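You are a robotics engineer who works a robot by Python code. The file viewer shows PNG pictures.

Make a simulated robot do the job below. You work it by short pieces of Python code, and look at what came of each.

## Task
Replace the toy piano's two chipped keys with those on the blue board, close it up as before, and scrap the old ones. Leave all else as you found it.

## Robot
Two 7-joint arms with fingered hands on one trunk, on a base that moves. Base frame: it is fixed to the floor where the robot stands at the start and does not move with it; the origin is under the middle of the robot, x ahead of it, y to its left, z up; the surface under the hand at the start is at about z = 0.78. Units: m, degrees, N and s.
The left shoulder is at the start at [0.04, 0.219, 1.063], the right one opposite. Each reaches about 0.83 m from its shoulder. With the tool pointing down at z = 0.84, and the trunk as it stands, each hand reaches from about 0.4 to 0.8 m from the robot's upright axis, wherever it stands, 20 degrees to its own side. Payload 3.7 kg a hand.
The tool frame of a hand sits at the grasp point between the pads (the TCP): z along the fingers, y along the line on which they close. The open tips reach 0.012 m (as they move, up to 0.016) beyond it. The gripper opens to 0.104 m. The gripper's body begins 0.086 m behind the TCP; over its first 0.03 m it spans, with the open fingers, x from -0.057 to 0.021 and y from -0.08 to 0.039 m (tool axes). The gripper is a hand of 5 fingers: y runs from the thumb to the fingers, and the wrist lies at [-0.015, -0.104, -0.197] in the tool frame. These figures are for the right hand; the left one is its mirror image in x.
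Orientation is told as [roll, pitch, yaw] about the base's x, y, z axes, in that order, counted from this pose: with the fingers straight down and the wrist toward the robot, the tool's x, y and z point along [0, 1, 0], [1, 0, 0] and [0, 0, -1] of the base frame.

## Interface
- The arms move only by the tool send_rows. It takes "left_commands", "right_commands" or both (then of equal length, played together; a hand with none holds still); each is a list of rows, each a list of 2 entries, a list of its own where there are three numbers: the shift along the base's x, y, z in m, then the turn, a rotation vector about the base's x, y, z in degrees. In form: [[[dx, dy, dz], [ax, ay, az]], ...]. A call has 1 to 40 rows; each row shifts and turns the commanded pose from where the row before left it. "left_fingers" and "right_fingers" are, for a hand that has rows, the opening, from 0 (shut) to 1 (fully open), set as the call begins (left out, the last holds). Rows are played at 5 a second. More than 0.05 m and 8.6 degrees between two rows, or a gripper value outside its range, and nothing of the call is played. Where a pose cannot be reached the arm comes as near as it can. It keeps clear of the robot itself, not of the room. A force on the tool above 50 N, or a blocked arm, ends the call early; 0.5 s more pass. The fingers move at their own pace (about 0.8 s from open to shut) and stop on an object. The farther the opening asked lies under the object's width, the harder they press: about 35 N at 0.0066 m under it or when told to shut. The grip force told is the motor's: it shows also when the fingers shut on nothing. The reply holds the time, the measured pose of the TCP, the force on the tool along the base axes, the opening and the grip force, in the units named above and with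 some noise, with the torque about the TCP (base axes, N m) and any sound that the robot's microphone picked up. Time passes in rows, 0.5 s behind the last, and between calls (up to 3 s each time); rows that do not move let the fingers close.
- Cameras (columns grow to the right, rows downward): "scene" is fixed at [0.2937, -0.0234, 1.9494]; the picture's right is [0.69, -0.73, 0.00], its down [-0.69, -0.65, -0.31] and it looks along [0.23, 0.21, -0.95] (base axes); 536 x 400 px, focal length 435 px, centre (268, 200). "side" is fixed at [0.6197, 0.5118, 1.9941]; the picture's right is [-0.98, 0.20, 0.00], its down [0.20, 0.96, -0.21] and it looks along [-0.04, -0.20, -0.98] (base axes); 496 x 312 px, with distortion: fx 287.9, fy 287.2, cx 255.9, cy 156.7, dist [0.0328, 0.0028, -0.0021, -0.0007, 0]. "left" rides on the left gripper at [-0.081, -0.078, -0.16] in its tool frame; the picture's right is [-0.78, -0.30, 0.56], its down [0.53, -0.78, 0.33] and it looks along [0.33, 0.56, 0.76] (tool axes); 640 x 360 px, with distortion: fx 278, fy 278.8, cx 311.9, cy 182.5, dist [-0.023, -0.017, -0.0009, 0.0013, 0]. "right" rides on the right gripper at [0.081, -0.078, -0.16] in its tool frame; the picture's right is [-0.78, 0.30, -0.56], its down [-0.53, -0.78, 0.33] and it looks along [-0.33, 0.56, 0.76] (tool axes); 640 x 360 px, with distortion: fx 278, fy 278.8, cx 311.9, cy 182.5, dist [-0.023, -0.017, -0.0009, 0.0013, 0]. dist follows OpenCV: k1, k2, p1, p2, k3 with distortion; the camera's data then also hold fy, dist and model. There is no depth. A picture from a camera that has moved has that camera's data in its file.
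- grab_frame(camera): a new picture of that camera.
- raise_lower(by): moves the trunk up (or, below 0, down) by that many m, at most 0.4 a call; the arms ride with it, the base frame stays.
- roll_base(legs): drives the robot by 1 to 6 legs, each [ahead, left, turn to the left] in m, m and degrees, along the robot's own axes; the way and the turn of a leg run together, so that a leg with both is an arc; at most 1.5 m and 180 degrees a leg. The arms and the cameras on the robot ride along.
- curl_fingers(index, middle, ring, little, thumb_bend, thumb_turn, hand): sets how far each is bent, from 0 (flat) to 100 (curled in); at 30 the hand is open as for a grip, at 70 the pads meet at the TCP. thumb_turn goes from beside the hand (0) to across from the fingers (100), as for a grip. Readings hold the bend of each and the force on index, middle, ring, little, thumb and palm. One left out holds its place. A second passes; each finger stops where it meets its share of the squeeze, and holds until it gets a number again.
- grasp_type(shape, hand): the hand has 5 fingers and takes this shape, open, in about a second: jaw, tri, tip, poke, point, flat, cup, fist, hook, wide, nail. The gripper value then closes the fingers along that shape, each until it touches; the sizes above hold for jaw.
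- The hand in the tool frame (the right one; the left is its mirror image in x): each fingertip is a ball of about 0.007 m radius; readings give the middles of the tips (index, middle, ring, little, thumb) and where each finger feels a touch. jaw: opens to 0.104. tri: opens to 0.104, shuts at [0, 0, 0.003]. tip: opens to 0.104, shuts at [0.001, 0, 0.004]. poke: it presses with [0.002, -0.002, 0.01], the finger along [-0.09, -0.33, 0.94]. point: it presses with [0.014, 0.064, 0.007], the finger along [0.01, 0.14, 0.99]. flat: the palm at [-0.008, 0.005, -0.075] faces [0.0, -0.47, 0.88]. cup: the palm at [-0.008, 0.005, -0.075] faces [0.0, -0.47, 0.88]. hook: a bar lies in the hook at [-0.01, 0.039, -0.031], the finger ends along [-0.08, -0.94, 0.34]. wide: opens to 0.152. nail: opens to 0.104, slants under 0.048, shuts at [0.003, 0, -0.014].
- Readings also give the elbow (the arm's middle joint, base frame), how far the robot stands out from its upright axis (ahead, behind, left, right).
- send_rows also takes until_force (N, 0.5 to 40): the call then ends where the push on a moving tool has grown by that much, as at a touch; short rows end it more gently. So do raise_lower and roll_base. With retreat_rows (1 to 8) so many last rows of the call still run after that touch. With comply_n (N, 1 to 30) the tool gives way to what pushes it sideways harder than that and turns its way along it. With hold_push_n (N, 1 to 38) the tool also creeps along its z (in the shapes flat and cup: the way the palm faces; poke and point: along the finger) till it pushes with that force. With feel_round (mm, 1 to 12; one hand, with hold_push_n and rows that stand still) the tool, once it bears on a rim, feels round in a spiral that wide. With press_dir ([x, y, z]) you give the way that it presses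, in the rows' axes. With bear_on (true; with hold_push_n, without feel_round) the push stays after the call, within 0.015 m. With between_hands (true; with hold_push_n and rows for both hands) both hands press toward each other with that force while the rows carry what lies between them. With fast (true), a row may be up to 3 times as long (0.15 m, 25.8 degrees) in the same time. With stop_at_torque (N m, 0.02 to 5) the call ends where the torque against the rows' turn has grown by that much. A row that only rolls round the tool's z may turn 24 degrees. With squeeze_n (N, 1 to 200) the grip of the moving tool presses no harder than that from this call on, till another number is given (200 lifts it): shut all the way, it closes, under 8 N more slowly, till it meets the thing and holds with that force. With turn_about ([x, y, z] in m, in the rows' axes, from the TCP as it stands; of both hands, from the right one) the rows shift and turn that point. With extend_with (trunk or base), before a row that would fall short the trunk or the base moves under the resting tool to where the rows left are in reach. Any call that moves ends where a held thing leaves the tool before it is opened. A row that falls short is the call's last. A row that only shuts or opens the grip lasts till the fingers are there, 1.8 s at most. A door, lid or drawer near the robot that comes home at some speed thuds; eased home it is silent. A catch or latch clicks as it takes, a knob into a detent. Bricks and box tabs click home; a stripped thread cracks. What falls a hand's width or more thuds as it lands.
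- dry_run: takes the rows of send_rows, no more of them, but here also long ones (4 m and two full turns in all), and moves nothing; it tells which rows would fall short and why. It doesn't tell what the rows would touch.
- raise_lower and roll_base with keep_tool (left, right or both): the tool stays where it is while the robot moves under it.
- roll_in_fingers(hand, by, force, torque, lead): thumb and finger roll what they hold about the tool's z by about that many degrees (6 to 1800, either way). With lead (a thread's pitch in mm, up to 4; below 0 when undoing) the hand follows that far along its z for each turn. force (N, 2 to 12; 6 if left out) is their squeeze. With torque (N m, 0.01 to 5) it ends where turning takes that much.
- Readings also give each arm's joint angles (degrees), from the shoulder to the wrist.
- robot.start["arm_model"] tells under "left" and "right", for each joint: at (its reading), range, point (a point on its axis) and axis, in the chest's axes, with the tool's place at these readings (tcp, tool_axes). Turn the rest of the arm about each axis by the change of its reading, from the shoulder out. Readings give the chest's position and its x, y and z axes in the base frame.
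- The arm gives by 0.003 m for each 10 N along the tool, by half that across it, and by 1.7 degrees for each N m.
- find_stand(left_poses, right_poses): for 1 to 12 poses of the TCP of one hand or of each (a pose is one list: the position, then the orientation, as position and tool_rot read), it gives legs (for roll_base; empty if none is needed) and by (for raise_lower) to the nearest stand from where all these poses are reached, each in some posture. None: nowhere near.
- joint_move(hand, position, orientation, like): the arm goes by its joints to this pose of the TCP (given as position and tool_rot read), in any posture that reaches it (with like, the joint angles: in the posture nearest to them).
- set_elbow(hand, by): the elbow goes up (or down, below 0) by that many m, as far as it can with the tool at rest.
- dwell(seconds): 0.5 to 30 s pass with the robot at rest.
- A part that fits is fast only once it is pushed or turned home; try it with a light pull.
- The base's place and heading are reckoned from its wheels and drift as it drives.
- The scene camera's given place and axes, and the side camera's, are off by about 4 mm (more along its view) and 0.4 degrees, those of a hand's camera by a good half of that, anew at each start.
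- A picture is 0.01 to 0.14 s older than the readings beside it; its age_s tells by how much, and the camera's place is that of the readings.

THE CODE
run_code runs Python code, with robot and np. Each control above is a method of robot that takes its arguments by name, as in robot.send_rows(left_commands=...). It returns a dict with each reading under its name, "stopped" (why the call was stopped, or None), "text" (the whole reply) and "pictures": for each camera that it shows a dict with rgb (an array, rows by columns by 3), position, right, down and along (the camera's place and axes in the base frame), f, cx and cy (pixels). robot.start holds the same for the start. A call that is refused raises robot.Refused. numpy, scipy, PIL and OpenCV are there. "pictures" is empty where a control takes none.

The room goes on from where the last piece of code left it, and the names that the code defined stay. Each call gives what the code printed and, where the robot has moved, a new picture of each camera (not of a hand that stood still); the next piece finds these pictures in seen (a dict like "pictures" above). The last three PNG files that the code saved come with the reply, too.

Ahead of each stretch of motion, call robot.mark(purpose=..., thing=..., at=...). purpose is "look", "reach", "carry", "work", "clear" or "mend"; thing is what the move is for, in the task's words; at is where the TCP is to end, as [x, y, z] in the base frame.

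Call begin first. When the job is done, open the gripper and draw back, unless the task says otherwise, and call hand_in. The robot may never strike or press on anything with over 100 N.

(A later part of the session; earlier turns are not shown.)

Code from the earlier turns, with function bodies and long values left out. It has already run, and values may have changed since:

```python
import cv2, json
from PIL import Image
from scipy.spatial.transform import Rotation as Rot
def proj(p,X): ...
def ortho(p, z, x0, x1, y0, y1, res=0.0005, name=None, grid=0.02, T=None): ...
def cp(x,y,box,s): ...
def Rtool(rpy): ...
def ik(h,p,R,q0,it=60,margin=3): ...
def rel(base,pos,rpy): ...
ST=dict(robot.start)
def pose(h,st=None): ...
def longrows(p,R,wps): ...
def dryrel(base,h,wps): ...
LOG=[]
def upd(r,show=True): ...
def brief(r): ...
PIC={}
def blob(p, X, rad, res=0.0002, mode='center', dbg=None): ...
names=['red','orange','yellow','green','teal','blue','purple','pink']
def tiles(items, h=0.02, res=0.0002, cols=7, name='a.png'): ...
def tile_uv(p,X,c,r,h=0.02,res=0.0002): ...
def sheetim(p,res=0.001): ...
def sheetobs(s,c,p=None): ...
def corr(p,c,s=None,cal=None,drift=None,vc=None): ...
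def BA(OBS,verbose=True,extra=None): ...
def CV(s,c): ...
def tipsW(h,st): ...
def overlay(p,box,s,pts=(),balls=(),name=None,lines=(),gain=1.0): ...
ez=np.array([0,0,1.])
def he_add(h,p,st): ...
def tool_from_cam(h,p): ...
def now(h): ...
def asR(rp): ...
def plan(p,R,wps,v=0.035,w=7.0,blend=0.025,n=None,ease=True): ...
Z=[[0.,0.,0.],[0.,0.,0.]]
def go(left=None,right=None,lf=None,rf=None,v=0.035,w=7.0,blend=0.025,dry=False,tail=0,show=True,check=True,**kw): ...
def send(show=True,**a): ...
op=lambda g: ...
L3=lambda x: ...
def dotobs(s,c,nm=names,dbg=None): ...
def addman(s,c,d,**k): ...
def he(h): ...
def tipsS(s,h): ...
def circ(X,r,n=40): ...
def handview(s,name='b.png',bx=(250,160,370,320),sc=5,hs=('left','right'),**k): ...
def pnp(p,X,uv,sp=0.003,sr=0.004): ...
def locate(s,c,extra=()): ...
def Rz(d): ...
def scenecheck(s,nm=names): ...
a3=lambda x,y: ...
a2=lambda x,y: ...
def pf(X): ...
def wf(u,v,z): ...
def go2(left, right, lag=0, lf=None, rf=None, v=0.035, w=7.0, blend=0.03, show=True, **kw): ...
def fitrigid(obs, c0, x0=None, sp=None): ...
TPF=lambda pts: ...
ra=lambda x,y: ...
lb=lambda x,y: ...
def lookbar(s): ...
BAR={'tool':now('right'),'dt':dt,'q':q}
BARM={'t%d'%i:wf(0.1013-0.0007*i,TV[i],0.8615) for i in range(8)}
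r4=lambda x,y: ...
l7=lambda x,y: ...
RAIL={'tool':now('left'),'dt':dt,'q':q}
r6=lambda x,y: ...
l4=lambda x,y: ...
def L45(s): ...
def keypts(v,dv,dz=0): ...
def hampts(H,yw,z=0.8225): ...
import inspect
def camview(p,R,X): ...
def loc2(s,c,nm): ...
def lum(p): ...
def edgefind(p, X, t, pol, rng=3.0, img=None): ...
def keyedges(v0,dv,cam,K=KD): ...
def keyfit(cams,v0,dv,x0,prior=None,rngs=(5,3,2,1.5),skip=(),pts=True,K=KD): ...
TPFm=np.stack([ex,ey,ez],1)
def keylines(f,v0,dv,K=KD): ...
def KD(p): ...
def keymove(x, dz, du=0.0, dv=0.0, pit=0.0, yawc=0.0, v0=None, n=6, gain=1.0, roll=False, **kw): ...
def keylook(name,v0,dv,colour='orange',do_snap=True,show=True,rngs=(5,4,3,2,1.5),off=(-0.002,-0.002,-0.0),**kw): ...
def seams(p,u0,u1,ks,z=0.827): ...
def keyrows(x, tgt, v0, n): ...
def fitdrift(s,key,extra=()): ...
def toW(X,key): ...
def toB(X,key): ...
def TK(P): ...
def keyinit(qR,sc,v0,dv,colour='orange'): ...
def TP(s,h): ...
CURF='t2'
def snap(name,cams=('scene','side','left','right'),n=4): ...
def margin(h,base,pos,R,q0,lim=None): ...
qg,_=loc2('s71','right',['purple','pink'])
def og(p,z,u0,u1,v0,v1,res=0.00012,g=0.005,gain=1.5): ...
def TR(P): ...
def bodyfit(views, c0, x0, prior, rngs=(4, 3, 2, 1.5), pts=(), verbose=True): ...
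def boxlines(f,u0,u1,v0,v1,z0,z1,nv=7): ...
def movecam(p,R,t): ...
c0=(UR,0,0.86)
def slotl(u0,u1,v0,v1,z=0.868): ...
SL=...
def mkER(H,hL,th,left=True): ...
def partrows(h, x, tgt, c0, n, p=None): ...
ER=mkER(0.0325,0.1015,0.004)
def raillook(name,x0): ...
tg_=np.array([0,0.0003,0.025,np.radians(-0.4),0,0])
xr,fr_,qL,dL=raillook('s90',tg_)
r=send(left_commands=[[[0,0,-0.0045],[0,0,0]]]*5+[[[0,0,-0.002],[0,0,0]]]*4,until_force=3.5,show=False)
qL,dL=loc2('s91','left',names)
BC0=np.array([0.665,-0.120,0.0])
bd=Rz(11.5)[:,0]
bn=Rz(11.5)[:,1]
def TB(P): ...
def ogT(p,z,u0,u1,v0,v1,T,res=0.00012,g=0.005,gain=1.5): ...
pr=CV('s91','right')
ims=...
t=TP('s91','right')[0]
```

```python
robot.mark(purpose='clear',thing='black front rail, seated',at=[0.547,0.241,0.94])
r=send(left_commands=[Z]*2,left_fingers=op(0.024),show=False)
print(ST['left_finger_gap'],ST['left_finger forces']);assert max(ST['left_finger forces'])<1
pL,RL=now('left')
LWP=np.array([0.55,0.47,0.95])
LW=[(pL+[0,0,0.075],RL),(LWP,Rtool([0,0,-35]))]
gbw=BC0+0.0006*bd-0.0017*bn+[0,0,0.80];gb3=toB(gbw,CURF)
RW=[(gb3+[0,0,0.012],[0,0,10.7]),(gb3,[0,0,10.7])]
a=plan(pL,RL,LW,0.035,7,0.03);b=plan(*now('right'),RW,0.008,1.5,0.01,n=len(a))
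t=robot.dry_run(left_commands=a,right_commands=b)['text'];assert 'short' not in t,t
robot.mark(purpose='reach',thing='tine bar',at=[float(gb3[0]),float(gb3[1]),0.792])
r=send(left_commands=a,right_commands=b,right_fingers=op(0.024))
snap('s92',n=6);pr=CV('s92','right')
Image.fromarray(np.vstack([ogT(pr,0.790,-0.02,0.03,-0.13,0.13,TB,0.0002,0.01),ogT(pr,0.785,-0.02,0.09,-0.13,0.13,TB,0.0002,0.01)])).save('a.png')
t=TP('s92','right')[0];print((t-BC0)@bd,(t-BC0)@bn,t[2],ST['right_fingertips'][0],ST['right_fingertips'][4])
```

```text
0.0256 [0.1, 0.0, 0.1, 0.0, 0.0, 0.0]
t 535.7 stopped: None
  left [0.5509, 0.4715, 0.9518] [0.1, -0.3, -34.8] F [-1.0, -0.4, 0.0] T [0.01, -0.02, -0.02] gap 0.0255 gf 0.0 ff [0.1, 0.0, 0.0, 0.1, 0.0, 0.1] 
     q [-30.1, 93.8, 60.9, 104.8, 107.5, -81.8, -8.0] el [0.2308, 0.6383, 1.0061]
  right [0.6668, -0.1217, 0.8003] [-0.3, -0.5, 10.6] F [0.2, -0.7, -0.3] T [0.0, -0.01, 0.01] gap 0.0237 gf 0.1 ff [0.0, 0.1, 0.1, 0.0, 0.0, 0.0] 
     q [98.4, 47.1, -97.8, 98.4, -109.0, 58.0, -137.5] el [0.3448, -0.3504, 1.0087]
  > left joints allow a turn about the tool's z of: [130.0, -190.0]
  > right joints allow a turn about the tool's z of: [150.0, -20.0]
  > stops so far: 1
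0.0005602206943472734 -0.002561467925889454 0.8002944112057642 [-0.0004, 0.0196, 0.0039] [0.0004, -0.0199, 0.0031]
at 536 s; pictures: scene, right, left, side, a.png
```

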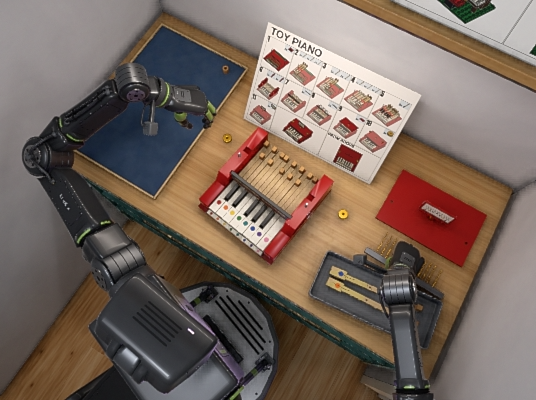

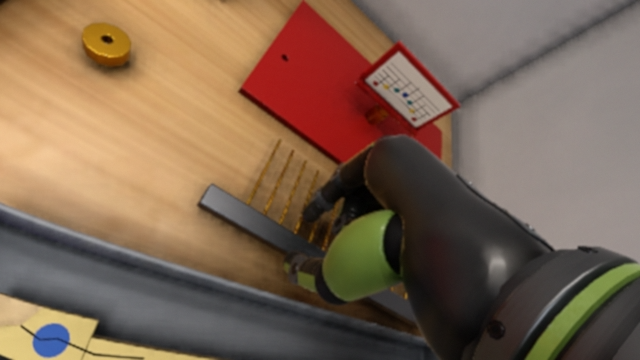

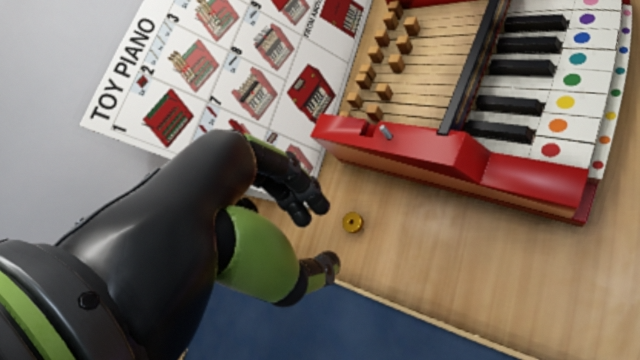

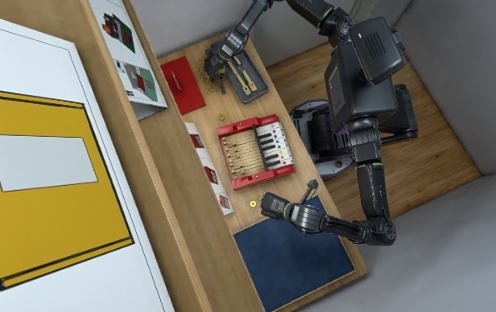

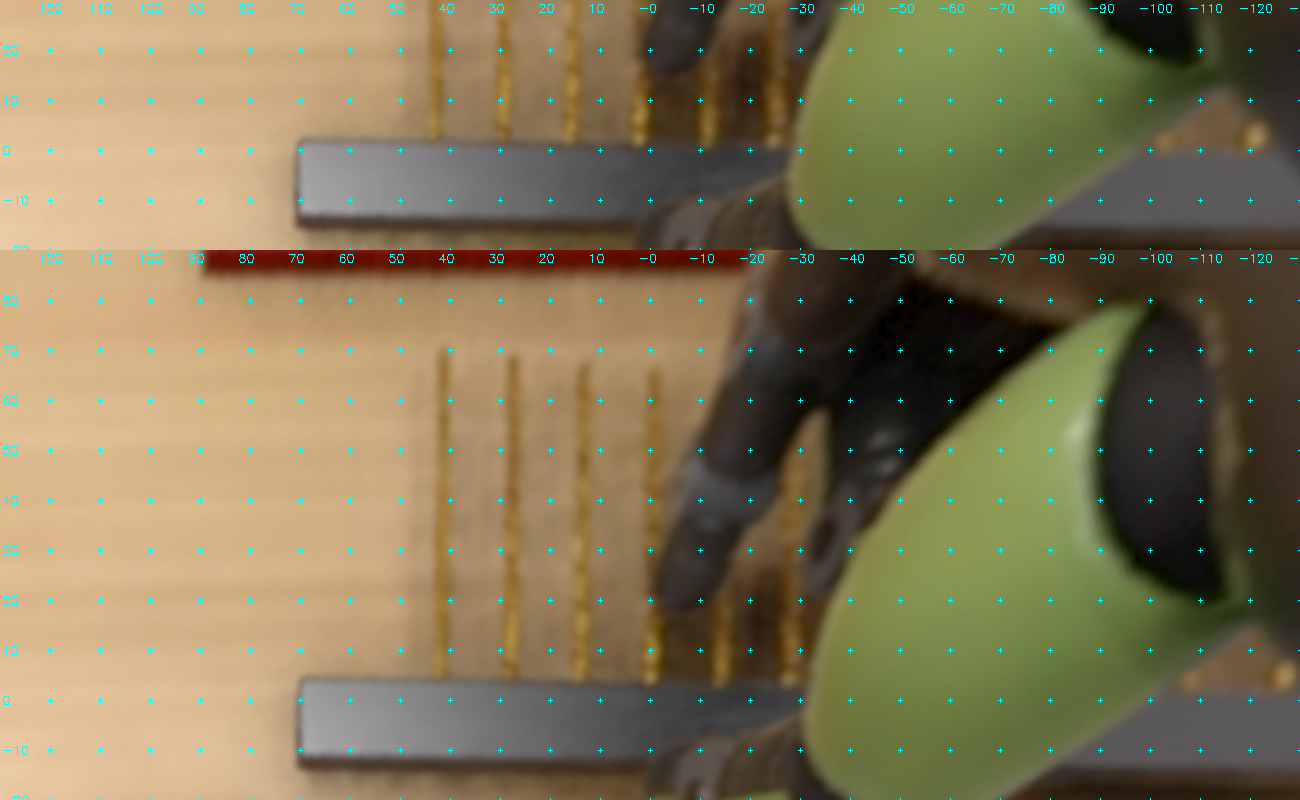

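```python
ims=[]
for c_ in('scene','side'):
    ims.append(np.hstack([ogT(CV(s_,c_),0.790,-0.13,0.12,-0.22,0.2,TB,0.0006,0.04,1.2) for s_ in('s91','s92')]))
Image.fromarray(np.vstack(ims)).save('a.png')
print(LOG[-1])
Image.fromarray(np.vstack([np.abs(PIC['s91']['scene']['rgb'].astype(int)-PIC['s92']['scene']['rgb']).clip(0,255).astype(np.uint8)])).resize((1072,800)).save('b.png')
```

```text
clock: 535.7
left_position: [0.5509, 0.4715, 0.9518]
left_tool_rot: [0.1, -0.3, -34.8]
left_contact_force: [-1.0, -0.4, 0.0]
left_torque: [0.01, -0.02, -0.02]
left_finger_gap: 0.0255
left_gripper_force: 0.0
left_shape: tri
left_bend: [61.0, 61.0, 95.0, 96.0, 60.0, 100.0]
left_finger forces: [0.1, 0.0, 0.0, 0.1, 0.0, 0.1]
left_fingertips: [[-0.0094, 0.019, 0.004], [0.0099, 0.0191, 0.0032], [0.0248, -0.0069, -0.055], [0.0374, -0.0079, -0.0617], [0.0, -0.0204, 0.0032]]
left_joint angles: [-30.1, 93.8, 60.9, 104.8, 107.5, -81.8, -8.0]
left_elbow: [0.2308, 0.6383, 1.0061]
right_position: [0.6668, -0.1217, 0.8003]
right_tool_rot: [-0.3, -0.5, 10.6]
right_contact_force: [0.2, -0.7, -0.3]
right_torque: [0.0, -0.01, 0.01]
right_finger_gap: 0.0237
right_gripper_force: 0.1
right_shape: tip
right_bend: [60.0, 93.0, 95.0, 96.0, 61.0, 100.0]
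right_finger forces: [0.0, 0.1, 0.1, 0.0, 0.0, 0.0]
right_fingertips: [[-0.0004, 0.0196, 0.0039], [-0.0086, -0.003, -0.0474], [-0.0248, -0.0073, -0.0549], [-0.0362, -0.0076, -0.0622], [0.0004, -0.0199, 0.0031]]
right_joint angles: [98.4, 47.1, -97.8, 98.4, -109.0, 58.0, -137.5]
right_elbow: [0.3448, -0.3504, 1.0087]
left joints allow a turn about the tool's z of: [130.0, -190.0]
right joints allow a turn about the tool's z of: [150.0, -20.0]
trunk travel left (down, up): [-0.215, 0.256]
robot x, y, heading: [0.1172, 0.1116, -5.4]
stands out: [0.613, 0.432, 0.596, 0.507]
chest position: [0.1194, 0.1112, 0.9762]
chest axes: [[0.9959, -0.0903, -0.0009], [0.0903, 0.9959, -0.0009], [0.0009, 0.0008, 1.0]]
stops so far: 1
at 536 s; pictures: a.png, b.png
```

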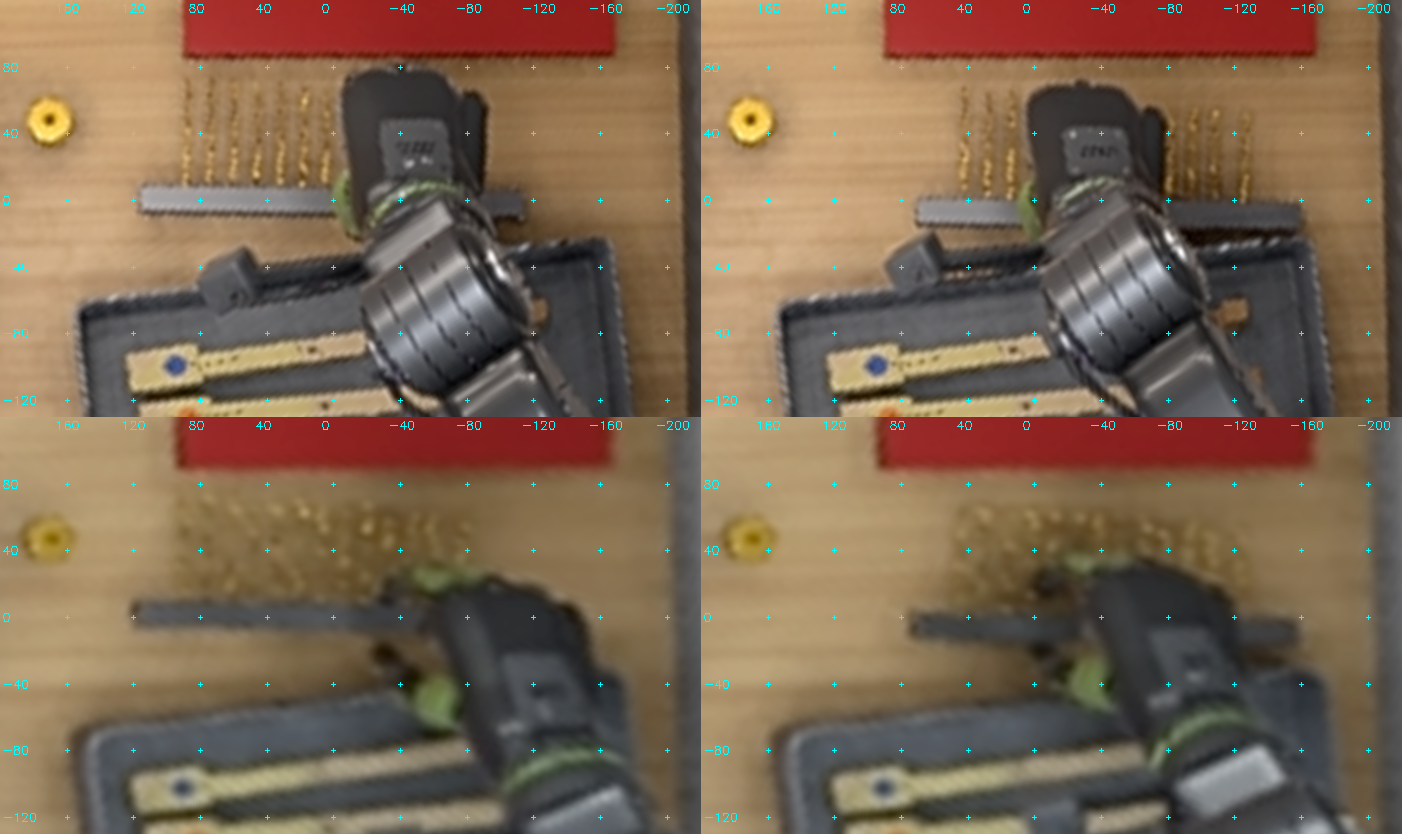

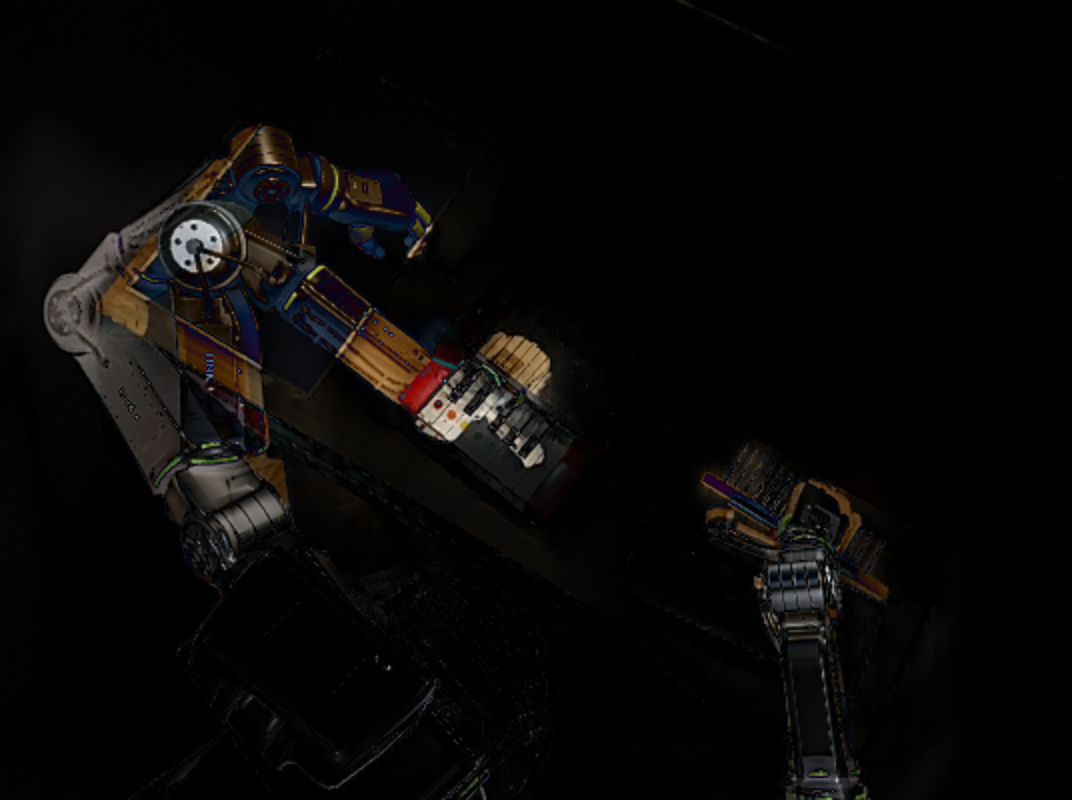

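```python
ims=[]
for z_ in (0.805,0.812):
    ims.append(np.vstack([ogT(p_,z_,-0.075,-0.015,-0.18,0.16,TB,0.00045,0.02,1.6) for p_ in(CV('s91','right'),CV('s92','right'),CV('s84','scene'),CV('s84','side'),CV('s59','right'),qg)]))
Image.fromarray(np.hstack(ims)).save('a.png')
```

```text
at 536 s; pictures: a.png
```

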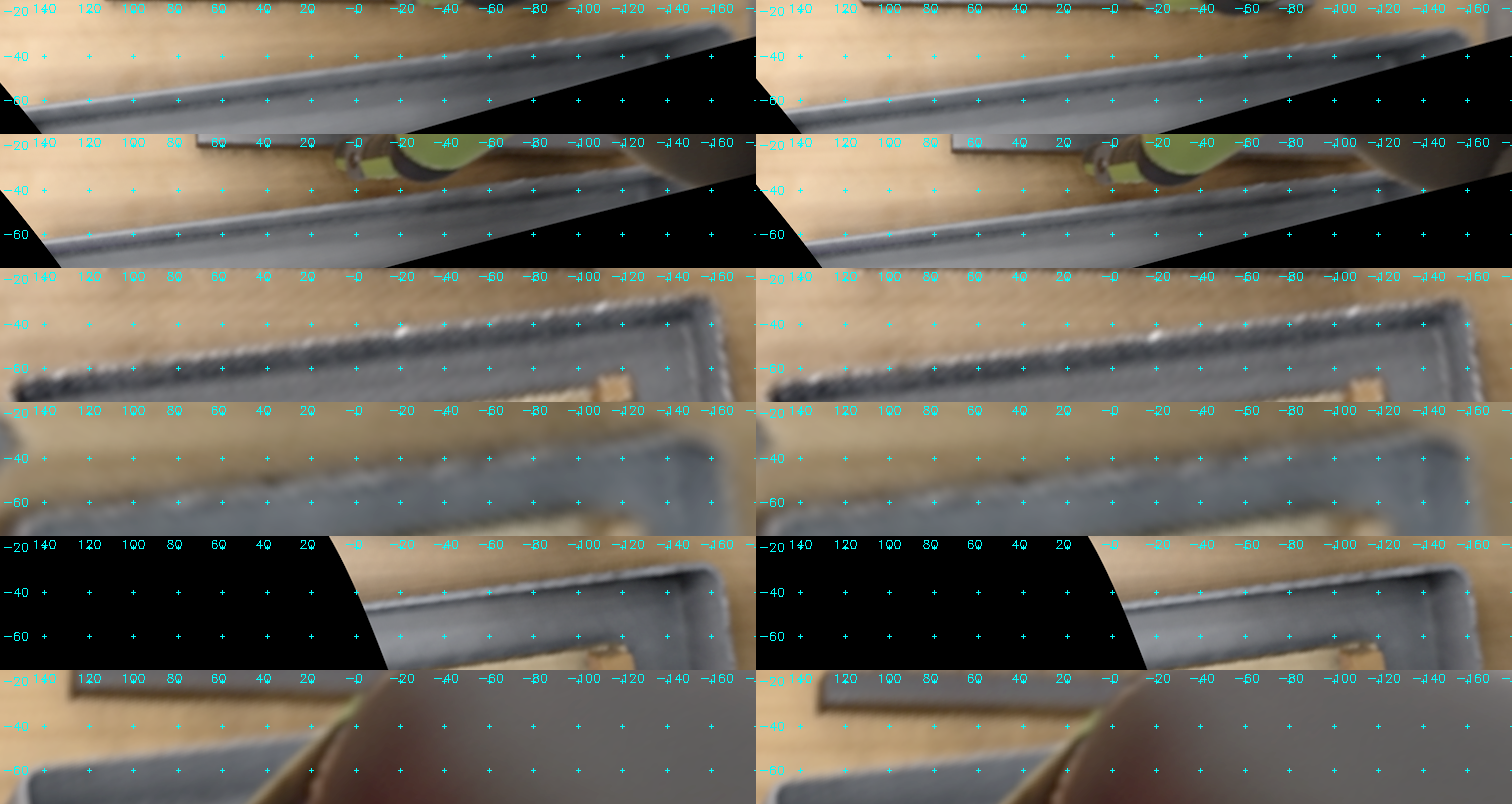

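```python
out=[]
for k,P_ in PIC.items():
    st=P_.get('st',{})
    if 'left' in P_ and 'right' in P_ and st.get('right_shape')=='tip' and 'right_position' in st:
        pR_,RR_=TP(k,'right');pl_=CV(k,'left');uv=proj(pl_,pR_)[0];d=pl_['position']-pR_
        if 20<uv[0]<620 and 10<uv[1]<340: out.append((k,uv.round(),(RR_.T@d).round(2),st['right_finger_gap']))
for o in out: print(o)
def toolplane(k,x=0.0):
    pR_,RR_=TP(k,'right');T=lambda P:pR_+x*RR_[:,0]+P[:,1:2]*RR_[:,1]-P[:,:1]*RR_[:,2]
    return ogT(CV(k,'left'),0,-0.02,0.07,-0.08,0.07,T,0.0003,0.01,1.8)
ks=[o[0] for o in out if abs(o[2][0])>0.15][-6:]
ims=[toolplane(k) for k in ks];print(ks)
while len(ims)<6: ims.append(ims[0]*0)
Image.fromarray(np.vstack([np.hstack(ims[:3]),np.hstack(ims[3:])])).save('a.png')
```

```text
('s30', array([433.,  62.]), array([ 0.2 , -0.13, -0.29]), 0.0211)
('s31', array([435.,  69.]), array([ 0.2 , -0.13, -0.3 ]), 0.0173)
('s32', array([436.,  69.]), array([ 0.2 , -0.13, -0.3 ]), 0.0091)
('s33', array([433.,  65.]), array([ 0.2 , -0.13, -0.3 ]), 0.0086)
('s34', array([431.,  54.]), array([ 0.2 , -0.13, -0.28]), 0.0082)
('s45', array([366.,  24.]), array([ 0.25, -0.23, -0.24]), 0.0145)
('s47', array([377.,  41.]), array([ 0.25, -0.23, -0.28]), 0.0076)
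('s48', array([373.,  34.]), array([ 0.25, -0.23, -0.26]), 0.007)
('s49', array([365.,  22.]), array([ 0.25, -0.24, -0.23]), 0.007)
('s85', array([211.,  12.]), array([ 0.66, -0.12, -0.21]), 0.0204)
['s34', 's45', 's47', 's48', 's49', 's85']
at 536 s; pictures: a.png
```

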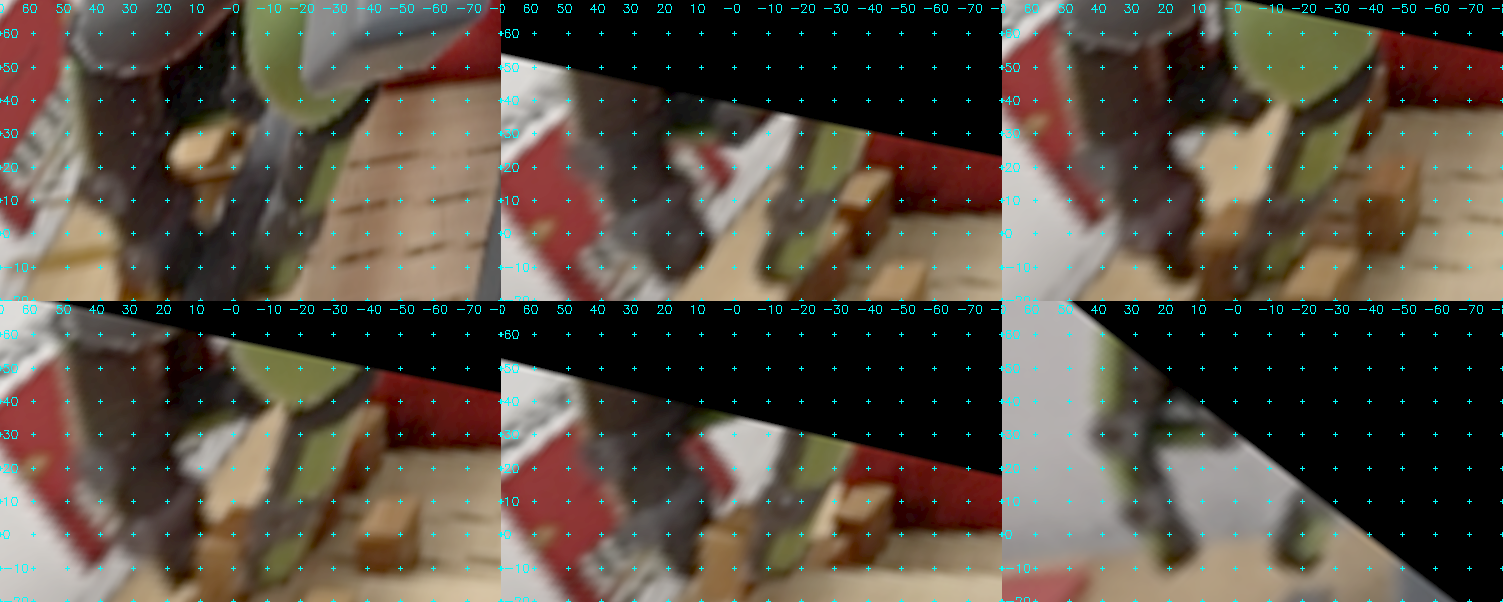

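```python
gbw=BC0-0.0056*bd-0.0484*bn+[0,0,0.7995];gb3=toB(gbw,CURF)
pR,RR=now('right')
robot.mark(purpose='mend',thing='tine bar, which slid 47 mm aside',at=[float(gb3[0]),float(gb3[1]),0.792])
r=go(right=[(pR+[0,0,0.008],RR),(gb3+[0,0,0.009],[0,1.0,10.7]),(gb3,[0,1.0,10.7])],v=0.012,blend=0.008,rf=op(0.019))
snap('s93',('right','scene'),n=6);pr=CV('s93','right')
Image.fromarray(np.vstack([ogT(pr,0.790,-0.05,0.03,-0.175,0.085,TB,0.0002,0.01),ogT(pr,0.785,-0.02,0.09,-0.175,0.085,TB,0.0002,0.01)])).save('a.png')
t=TP('s93','right')[0];print((t-BC0)@bd,(t-BC0)@bn,t[2],ST['right_fingertips'][0],ST['right_fingertips'][4])
```

```text
t 537.8 stopped: None
  left [0.5508, 0.4713, 0.9524] [0.1, -0.3, -34.8] F [0.2, 0.4, 0.3] T [-0.02, -0.03, 0.0] gap 0.0255 gf 0.1 ff [0.0, 0.1, 0.1, 0.0, 0.1, 0.1] 
     q [-30.1, 93.9, 60.9, 104.6, 107.6, -81.8, -8.0] el [0.2327, 0.6367, 1.0079]
  right [0.6722, -0.1666, 0.7998] [-0.1, 1.4, 10.9] F [1.3, 0.1, -0.2] T [0.0, 0.02, 0.03] gap 0.0175 gf 0.0 ff [0.0, 0.0, 0.0, 0.1, 0.9, 0.0] 
     q [97.8, 50.7, -96.9, 93.8, -103.3, 57.5, -147.8] el [0.3307, -0.3627, 1.0044]
  > right_touch: [-, -, -, -, [-0.0006, -0.0345, -0.0143]]
  > right joints allow a turn about the tool's z of: [150.0, -10.0]
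  > stops so far: 1
-0.0057313157811541785 -0.049267086227015915 0.7989014491827237 [0.0001, 0.0171, 0.0041] [-0.0001, -0.0167, 0.0026]
at 538 s; pictures: scene, right, side, a.png
```

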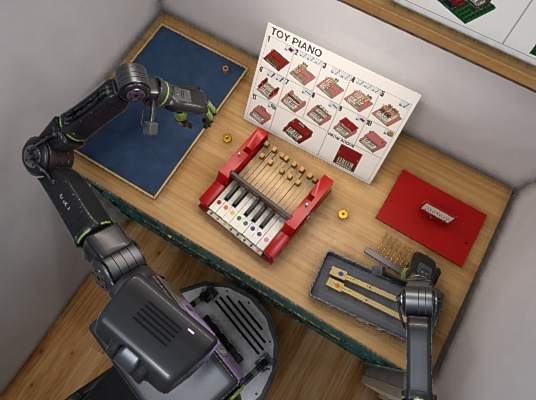

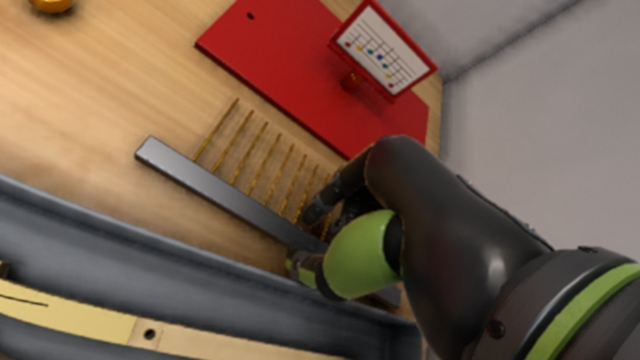

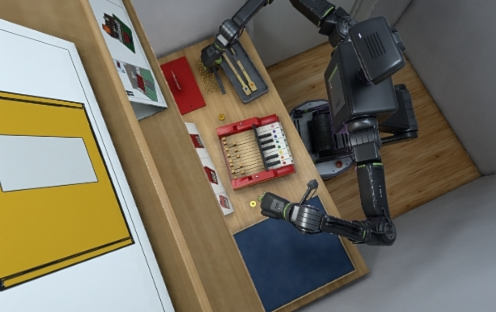

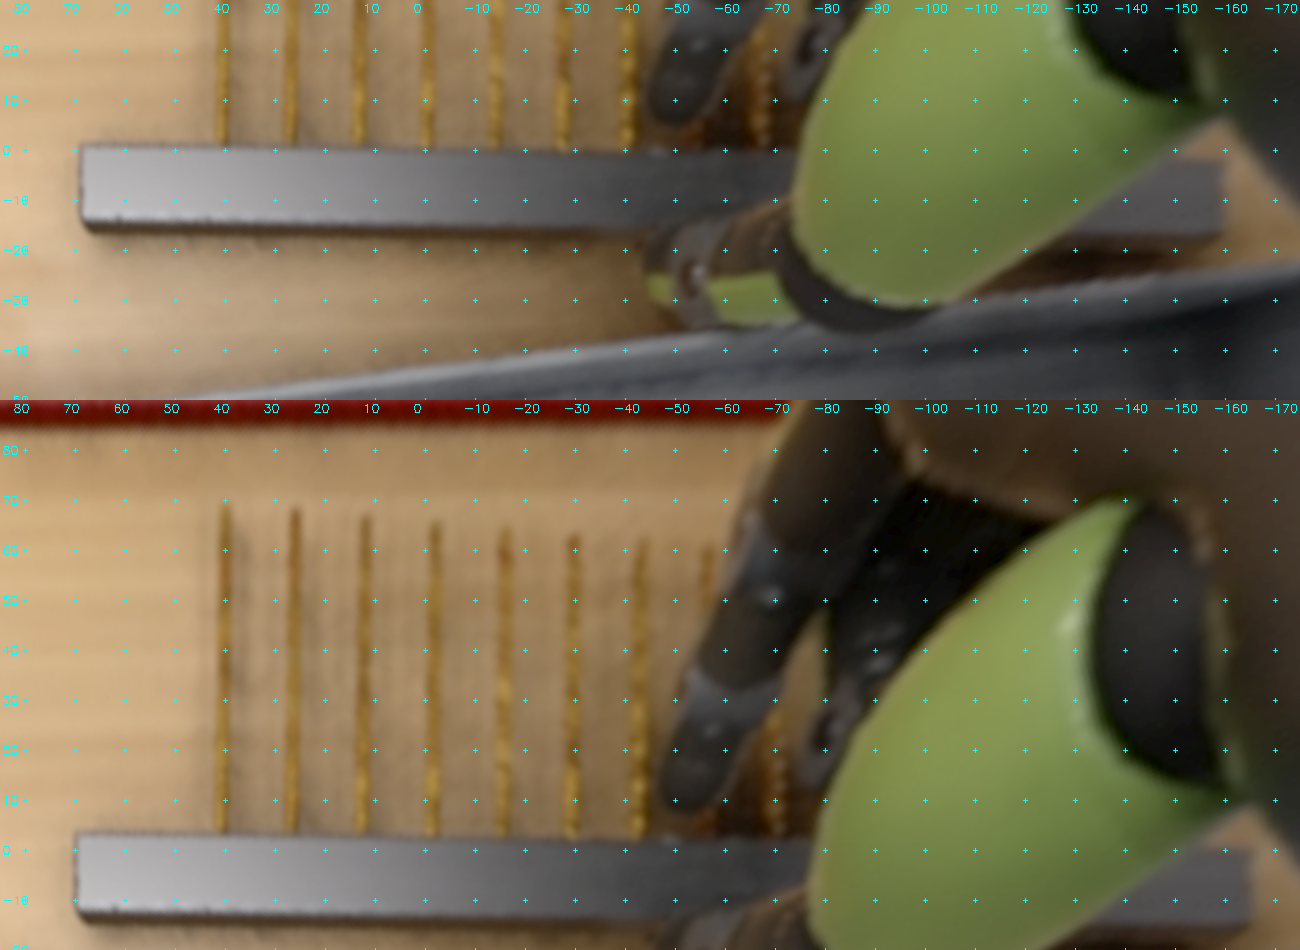

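```python
rows=[[L3(du*bd-0.0001*bn+[0,0,dz]),[0,ry,0]] for du,dz,ry in((0.001,-0.0017,-0.3),(0.001,-0.0017,-0.3),(0.0015,-0.0013,-0.2),(0.0015,-0.0012,0),(0.0005,-0.001,0),(0,-0.001,0),(0,-0.001,0),(0,-0.001,0))]
r=send(right_commands=rows,until_force=5)
snap('s94',('right','scene'),n=6);pr=CV('s94','right')
Image.fromarray(np.vstack([ogT(pr,0.790,-0.05,0.03,-0.175,0.085,TB,0.0002,0.01),ogT(pr,0.785,-0.02,0.09,-0.175,0.085,TB,0.0002,0.01)])).save('a.png')
t=TP('s94','right')[0];print((t-BC0)@bd,(t-BC0)@bn,t[2],ST['right_fingertips'][0],ST['right_fingertips'][4])
```

```text
t 539.9 stopped: None
  left [0.5503, 0.4713, 0.9526] [0.1, -0.3, -34.8] F [-0.6, -0.2, 0.2] T [0.0, -0.03, 0.0] gap 0.0255 gf 0.0 ff [0.1, 0.1, 0.1, 0.1, 0.0, 0.1] 
     q [-30.1, 93.9, 60.9, 104.6, 107.6, -81.8, -8.0] el [0.2327, 0.6367, 1.0079]
  right [0.6743, -0.1663, 0.7914] [-0.4, 0.6, 10.9] F [-1.7, -0.2, 4.7] T [-0.03, 0.02, -0.01] gap 0.0218 gf 9.8 ff [1.5, 0.0, 0.0, 0.0, 3.9, 0.0] 
     q [96.8, 50.4, -97.1, 93.5, -104.8, 56.1, -147.2] el [0.3338, -0.3634, 1.0006]
  > right_touch: [[0.0027, 0.0174, 0.0079], -, -, -, [0.0015, -0.017, 0.0076]]
  > right joints allow a turn about the tool's z of: [150.0, -10.0]
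  > stops so far: 1
-0.0015234041946891935 -0.048809789843151784 0.791925030451064 [-0.0006, 0.0162, 0.003] [-0.0001, -0.018, 0.0029]
at 540 s; pictures: scene, right, side, a.png
```

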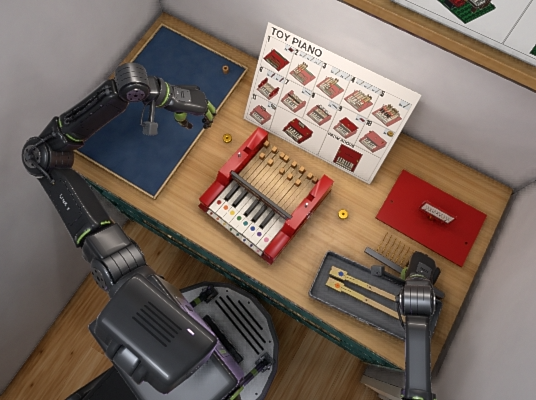

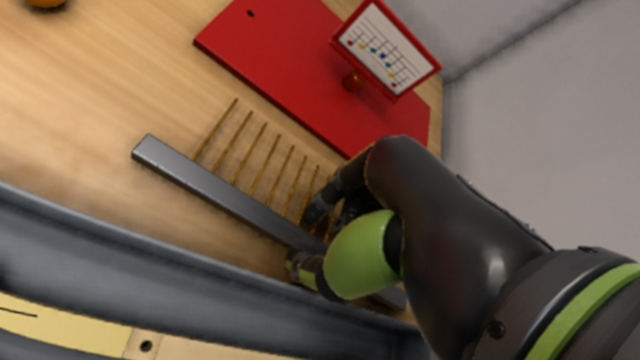

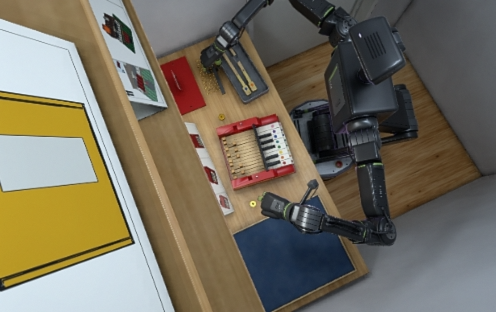

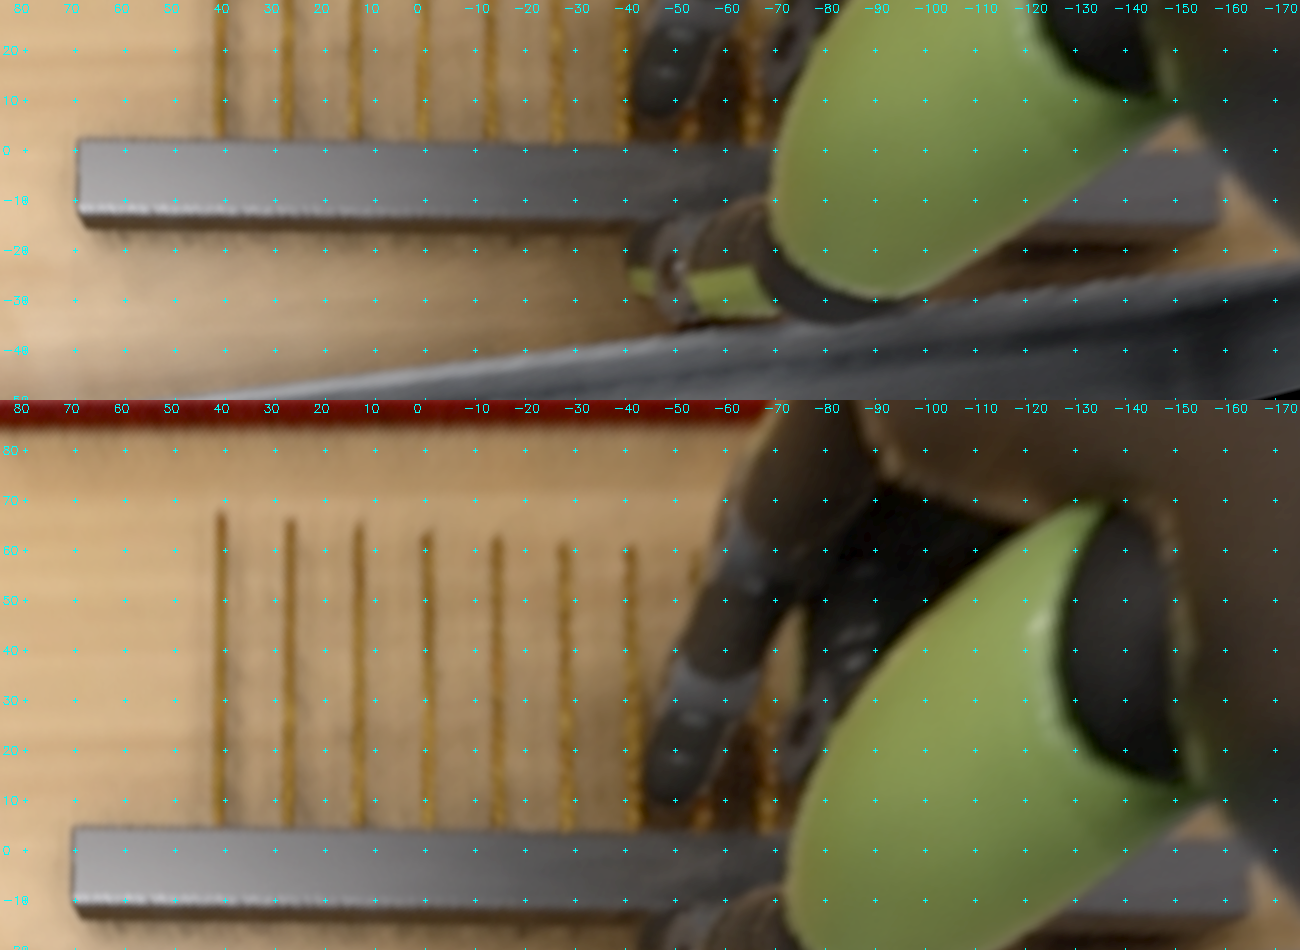

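```python
r=send(right_commands=[Z]*3,right_fingers=0.0,squeeze_n=20,show=False)
print(ST['right_position'],ST['right_contact_force'],ST['right_finger_gap'],ST['right_finger forces'],ST['right_touch'],ST['right_fingertips'][0],ST['right_fingertips'][4])
assert min(ST['right_finger forces'][0],ST['right_finger forces'][4])>10
robot.mark(purpose='carry',thing='tine bar into its slots',at=[float(x) for x in wf(0.0265,-0.004,0.868)])
r=send(right_commands=[[L3(0.001*bd+[0,0,dz]),[0,0,0]] for dz in(0.003,0.005,0.006,0.004)]+[Z]*2,squeeze_n=20)
print(ST['right_fingertips'][0],ST['right_fingertips'][4])
snap('s95',('right','scene','side'),n=6);pr=CV('s95','right')
t=TP('s95','right')[0];print((t-BC0)@bd,(t-BC0)@bn,t[2])
Image.fromarray(np.vstack([overlay(PIC[s_]['right'],(110,80,430,330),3,gain=1.3) for s_ in('s94','s95')])).save('a.png')
```

```text
[0.6757, -0.1666, 0.7922] [0.4, -1.6, 3.8] 0.0195 [22.6, 0.1, 0.0, 0.0, 16.8, 0.0] [[0.0075, 0.01, 0.0044], None, None, None, [0.0031, -0.0081, 0.0017]] [0.0063, 0.0118, 0.0024] [0.0037, -0.013, 0.0016]
t 542.6 stopped: None
  left [0.5512, 0.4711, 0.9524] [0.1, -0.3, -34.8] F [1.0, -0.4, -0.3] T [0.0, 0.02, 0.02] gap 0.0255 gf 0.0 ff [0.0, 0.0, 0.0, 0.0, 0.0, 0.0] 
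     q [-30.5, 93.2, 60.6, 105.3, 107.1, -81.2, -8.1] el [0.2318, 0.6365, 1.0088]
  right [0.6788, -0.166, 0.8074] [-0.1, 0.6, 10.9] F [-0.6, -1.3, -1.5] T [-0.02, -0.01, 0.0] gap 0.0161 gf 20.3 ff [17.6, 0.0, 0.0, 0.0, 17.3, 0.0] 
     q [97.4, 49.8, -96.1, 92.2, -103.5, 57.1, -148.4] el [0.3355, -0.3601, 1.0086]
  > left_mean force: [0.03, -0.04, 0.26]
  > right_mean force: [-0.14, 0.23, -3.05]
  > right_touch: [[0.0008, 0.0088, 0.003], -, -, -, [-0.0012, -0.0067, 0.0017]]
  > right joints allow a turn about the tool's z of: [140.0, -10.0]
  > stops so far: 1
[0.0018, 0.0128, 0.0022] [-0.0014, -0.0122, 0.0003]
0.0031667273951720056 -0.04945215922351339 0.8078748388539867
at 543 s; pictures: scene, right, side, a.png
```

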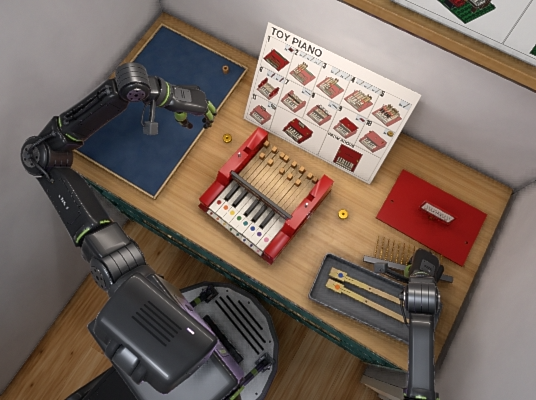

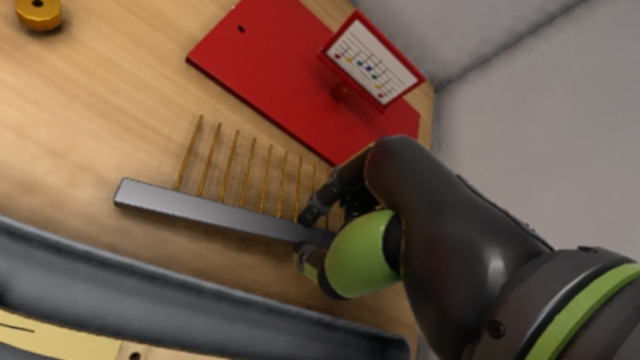

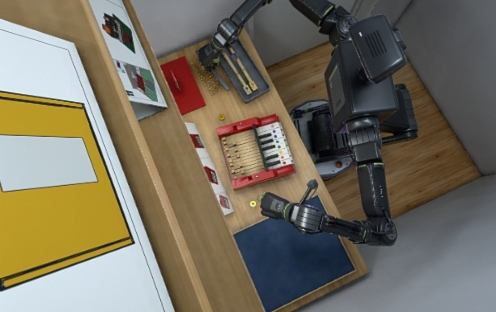

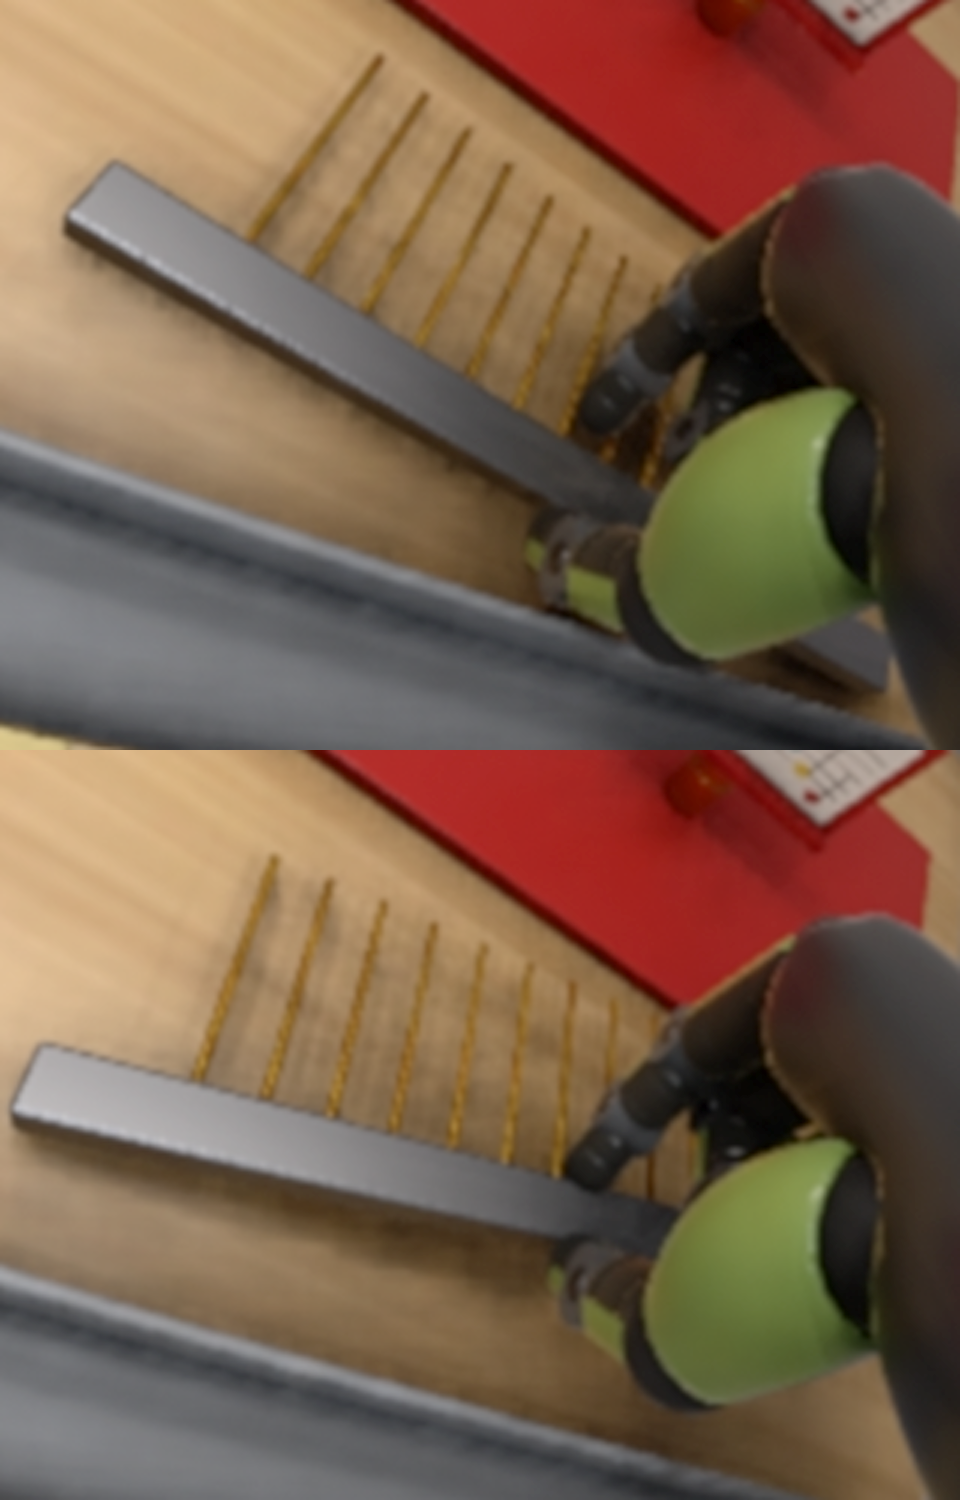

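```python
UB=0.0265;BT=0.867;BW=0.0075;BH=0.1146;TZ=0.862
TV=np.array([0.0861,0.0722,0.0582,0.0441,0.0301,0.0163,0.0030,-0.0104]);TU=np.array([0.1030,0.1018,0.1006,0.0994,0.0982,0.0970,0.0958,0.0946])
EB=[((UB+BW,0.092,BT),(UB+BW,0.111,BT),4,(-1,0,0),'tb'),((UB+BW,0.079,BT),(UB+BW,0.023,BT),5,None,'tb2'),((UB-BW,0.02,BT),(UB-BW,0.11,BT),10,(1,0,0),'tf'),((UB-.004,BH,BT),(UB+.004,BH,BT),3,None,'te')]
cB=(UB,0,0.862)
pr=CV('s95','right')
Rm0=Rz(4.95-10.7);tB0=wf(UB,0,BT)-Rm0@(BC0-0.0046*bn*0-0.0456*bn-0.0062*bd+[0,0,0.790])
def tinepts(p,px):  return [(p,(TU[i],TV[i],TZ),np.array(uv),0.7) for i,uv in px.items()]
b=(110,80)
def P3(x,y,k=0): return cp(x,y-750*k,b,3)
for s_,k,tips,cs in (('s94',0,[(380,56),(427,93),(469,128),(509,163),(550,196),(587,228),(624,257)],[(66,217),(115,160)]),('s95',1,[(275,855),(330,878),(383,900),(434,923),(485,943),(531,963),(574,982),(614,998)],[(12,1108),(45,1043)])):
    p_=movecam(CV(s_,'right'),Rm0,tB0)
    pts=tinepts(p_,{i:P3(*t_,k) for i,t_ in enumerate(tips)})+[(p_,(UB-BW,BH,BT),P3(*cs[0],k),0.5),(p_,(UB+BW,BH,BT),P3(*cs[1],k),0.5)]
    x0=np.array([0,0,0.016*k,0,0,0.28*k]);spb=np.array([.01,.01,.004,.1,.1,.1])
    x,f=bodyfit([],cB,x0,(x0,spb),rngs=(1,),pts=pts,verbose=False)
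    x,f=bodyfit([(p_,EB)],cB,x,(x0,spb),rngs=(3,2),pts=pts)
    pT,RT=TP(s_,'right');pT=Rm0@pT+tB0;RT=Rm0@RT
    Rb_=Rot.from_rotvec(TPFm@x[3:]).as_matrix();inb=lambda X:pf(Rb_.T@(X-wf(*cB)-TPFm@x[:3])+wf(*cB))
    print('tcp in bar',inb(pT).round(4))
    if k: print('touches',[inb(pT+RT@np.array(c_)).round(4) for c_ in(ST['right_touch'][0],ST['right_touch'][4])],[inb(pT+RT@np.array(c_)).round(4) for c_ in(ST['right_fingertips'][0],ST['right_fingertips'][4])])
overlay(p_,(110,80,430,330),4,lines=boxlines(f,UB-BW,UB+BW,-BH,BH,BT-0.01,BT),gain=1.4,name='a.png')
Image.fromarray(np.hstack([ogT(CV(s_,'scene'),0.812,-0.19,0.1,-0.22,0.2,TB,0.0006,0.04,1.2) for s_ in('s92','s95')])).save('b.png')
```

```text
{'tb': (4, -0.42, 0.05), 'tb2': (4, 0.49, 0.61), 'tf': (10, 0.04, 0.21), 'te': (3, 0.31, 1.05)} [[0.6, 0.3], [-0.5, 0.0], [-0.2, 0.1], [0.3, -0.1], [-0.0, -0.1], [0.3, -0.3], [-0.2, -0.1], [-1.1, -0.1], [-0.9, 0.7]]
shift mm [ 0.13  0.93 -0.79] roll,pitch,yaw [-0.53  2.34  0.3 ]  sd [0.47 0.48 1.15] [0.88 0.65 0.42]
tcp in bar [ 0.0307 -0.0042  0.8699]
{'tb': (4, -0.3, 0.06), 'tb2': (5, -0.28, 0.22), 'tf': (10, -0.13, 0.18), 'te': (3, 0.06, 0.04)} [[1.3, 0.6], [0.7, 0.4], [0.3, 0.3], [0.2, -0.3], [-0.7, -0.1], [-0.7, -0.3], [-0.7, -0.5], [-0.1, 0.1], [-0.3, 1.6], [-0.7, 0.8]]
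shift mm [ 8.89 -0.02 12.58] roll,pitch,yaw [-9.03  3.52 13.97]  sd [0.23 0.43 0.93] [0.87 0.68 0.34]
tcp in bar [ 0.0253 -0.0052  0.8716]
touches [array([ 0.0343, -0.0061,  0.869 ]), array([ 0.0187, -0.0045,  0.8695])] [array([ 0.0383, -0.0062,  0.8701]), array([ 0.0132, -0.0036,  0.8707])]
at 543 s; pictures: a.png, b.png
```

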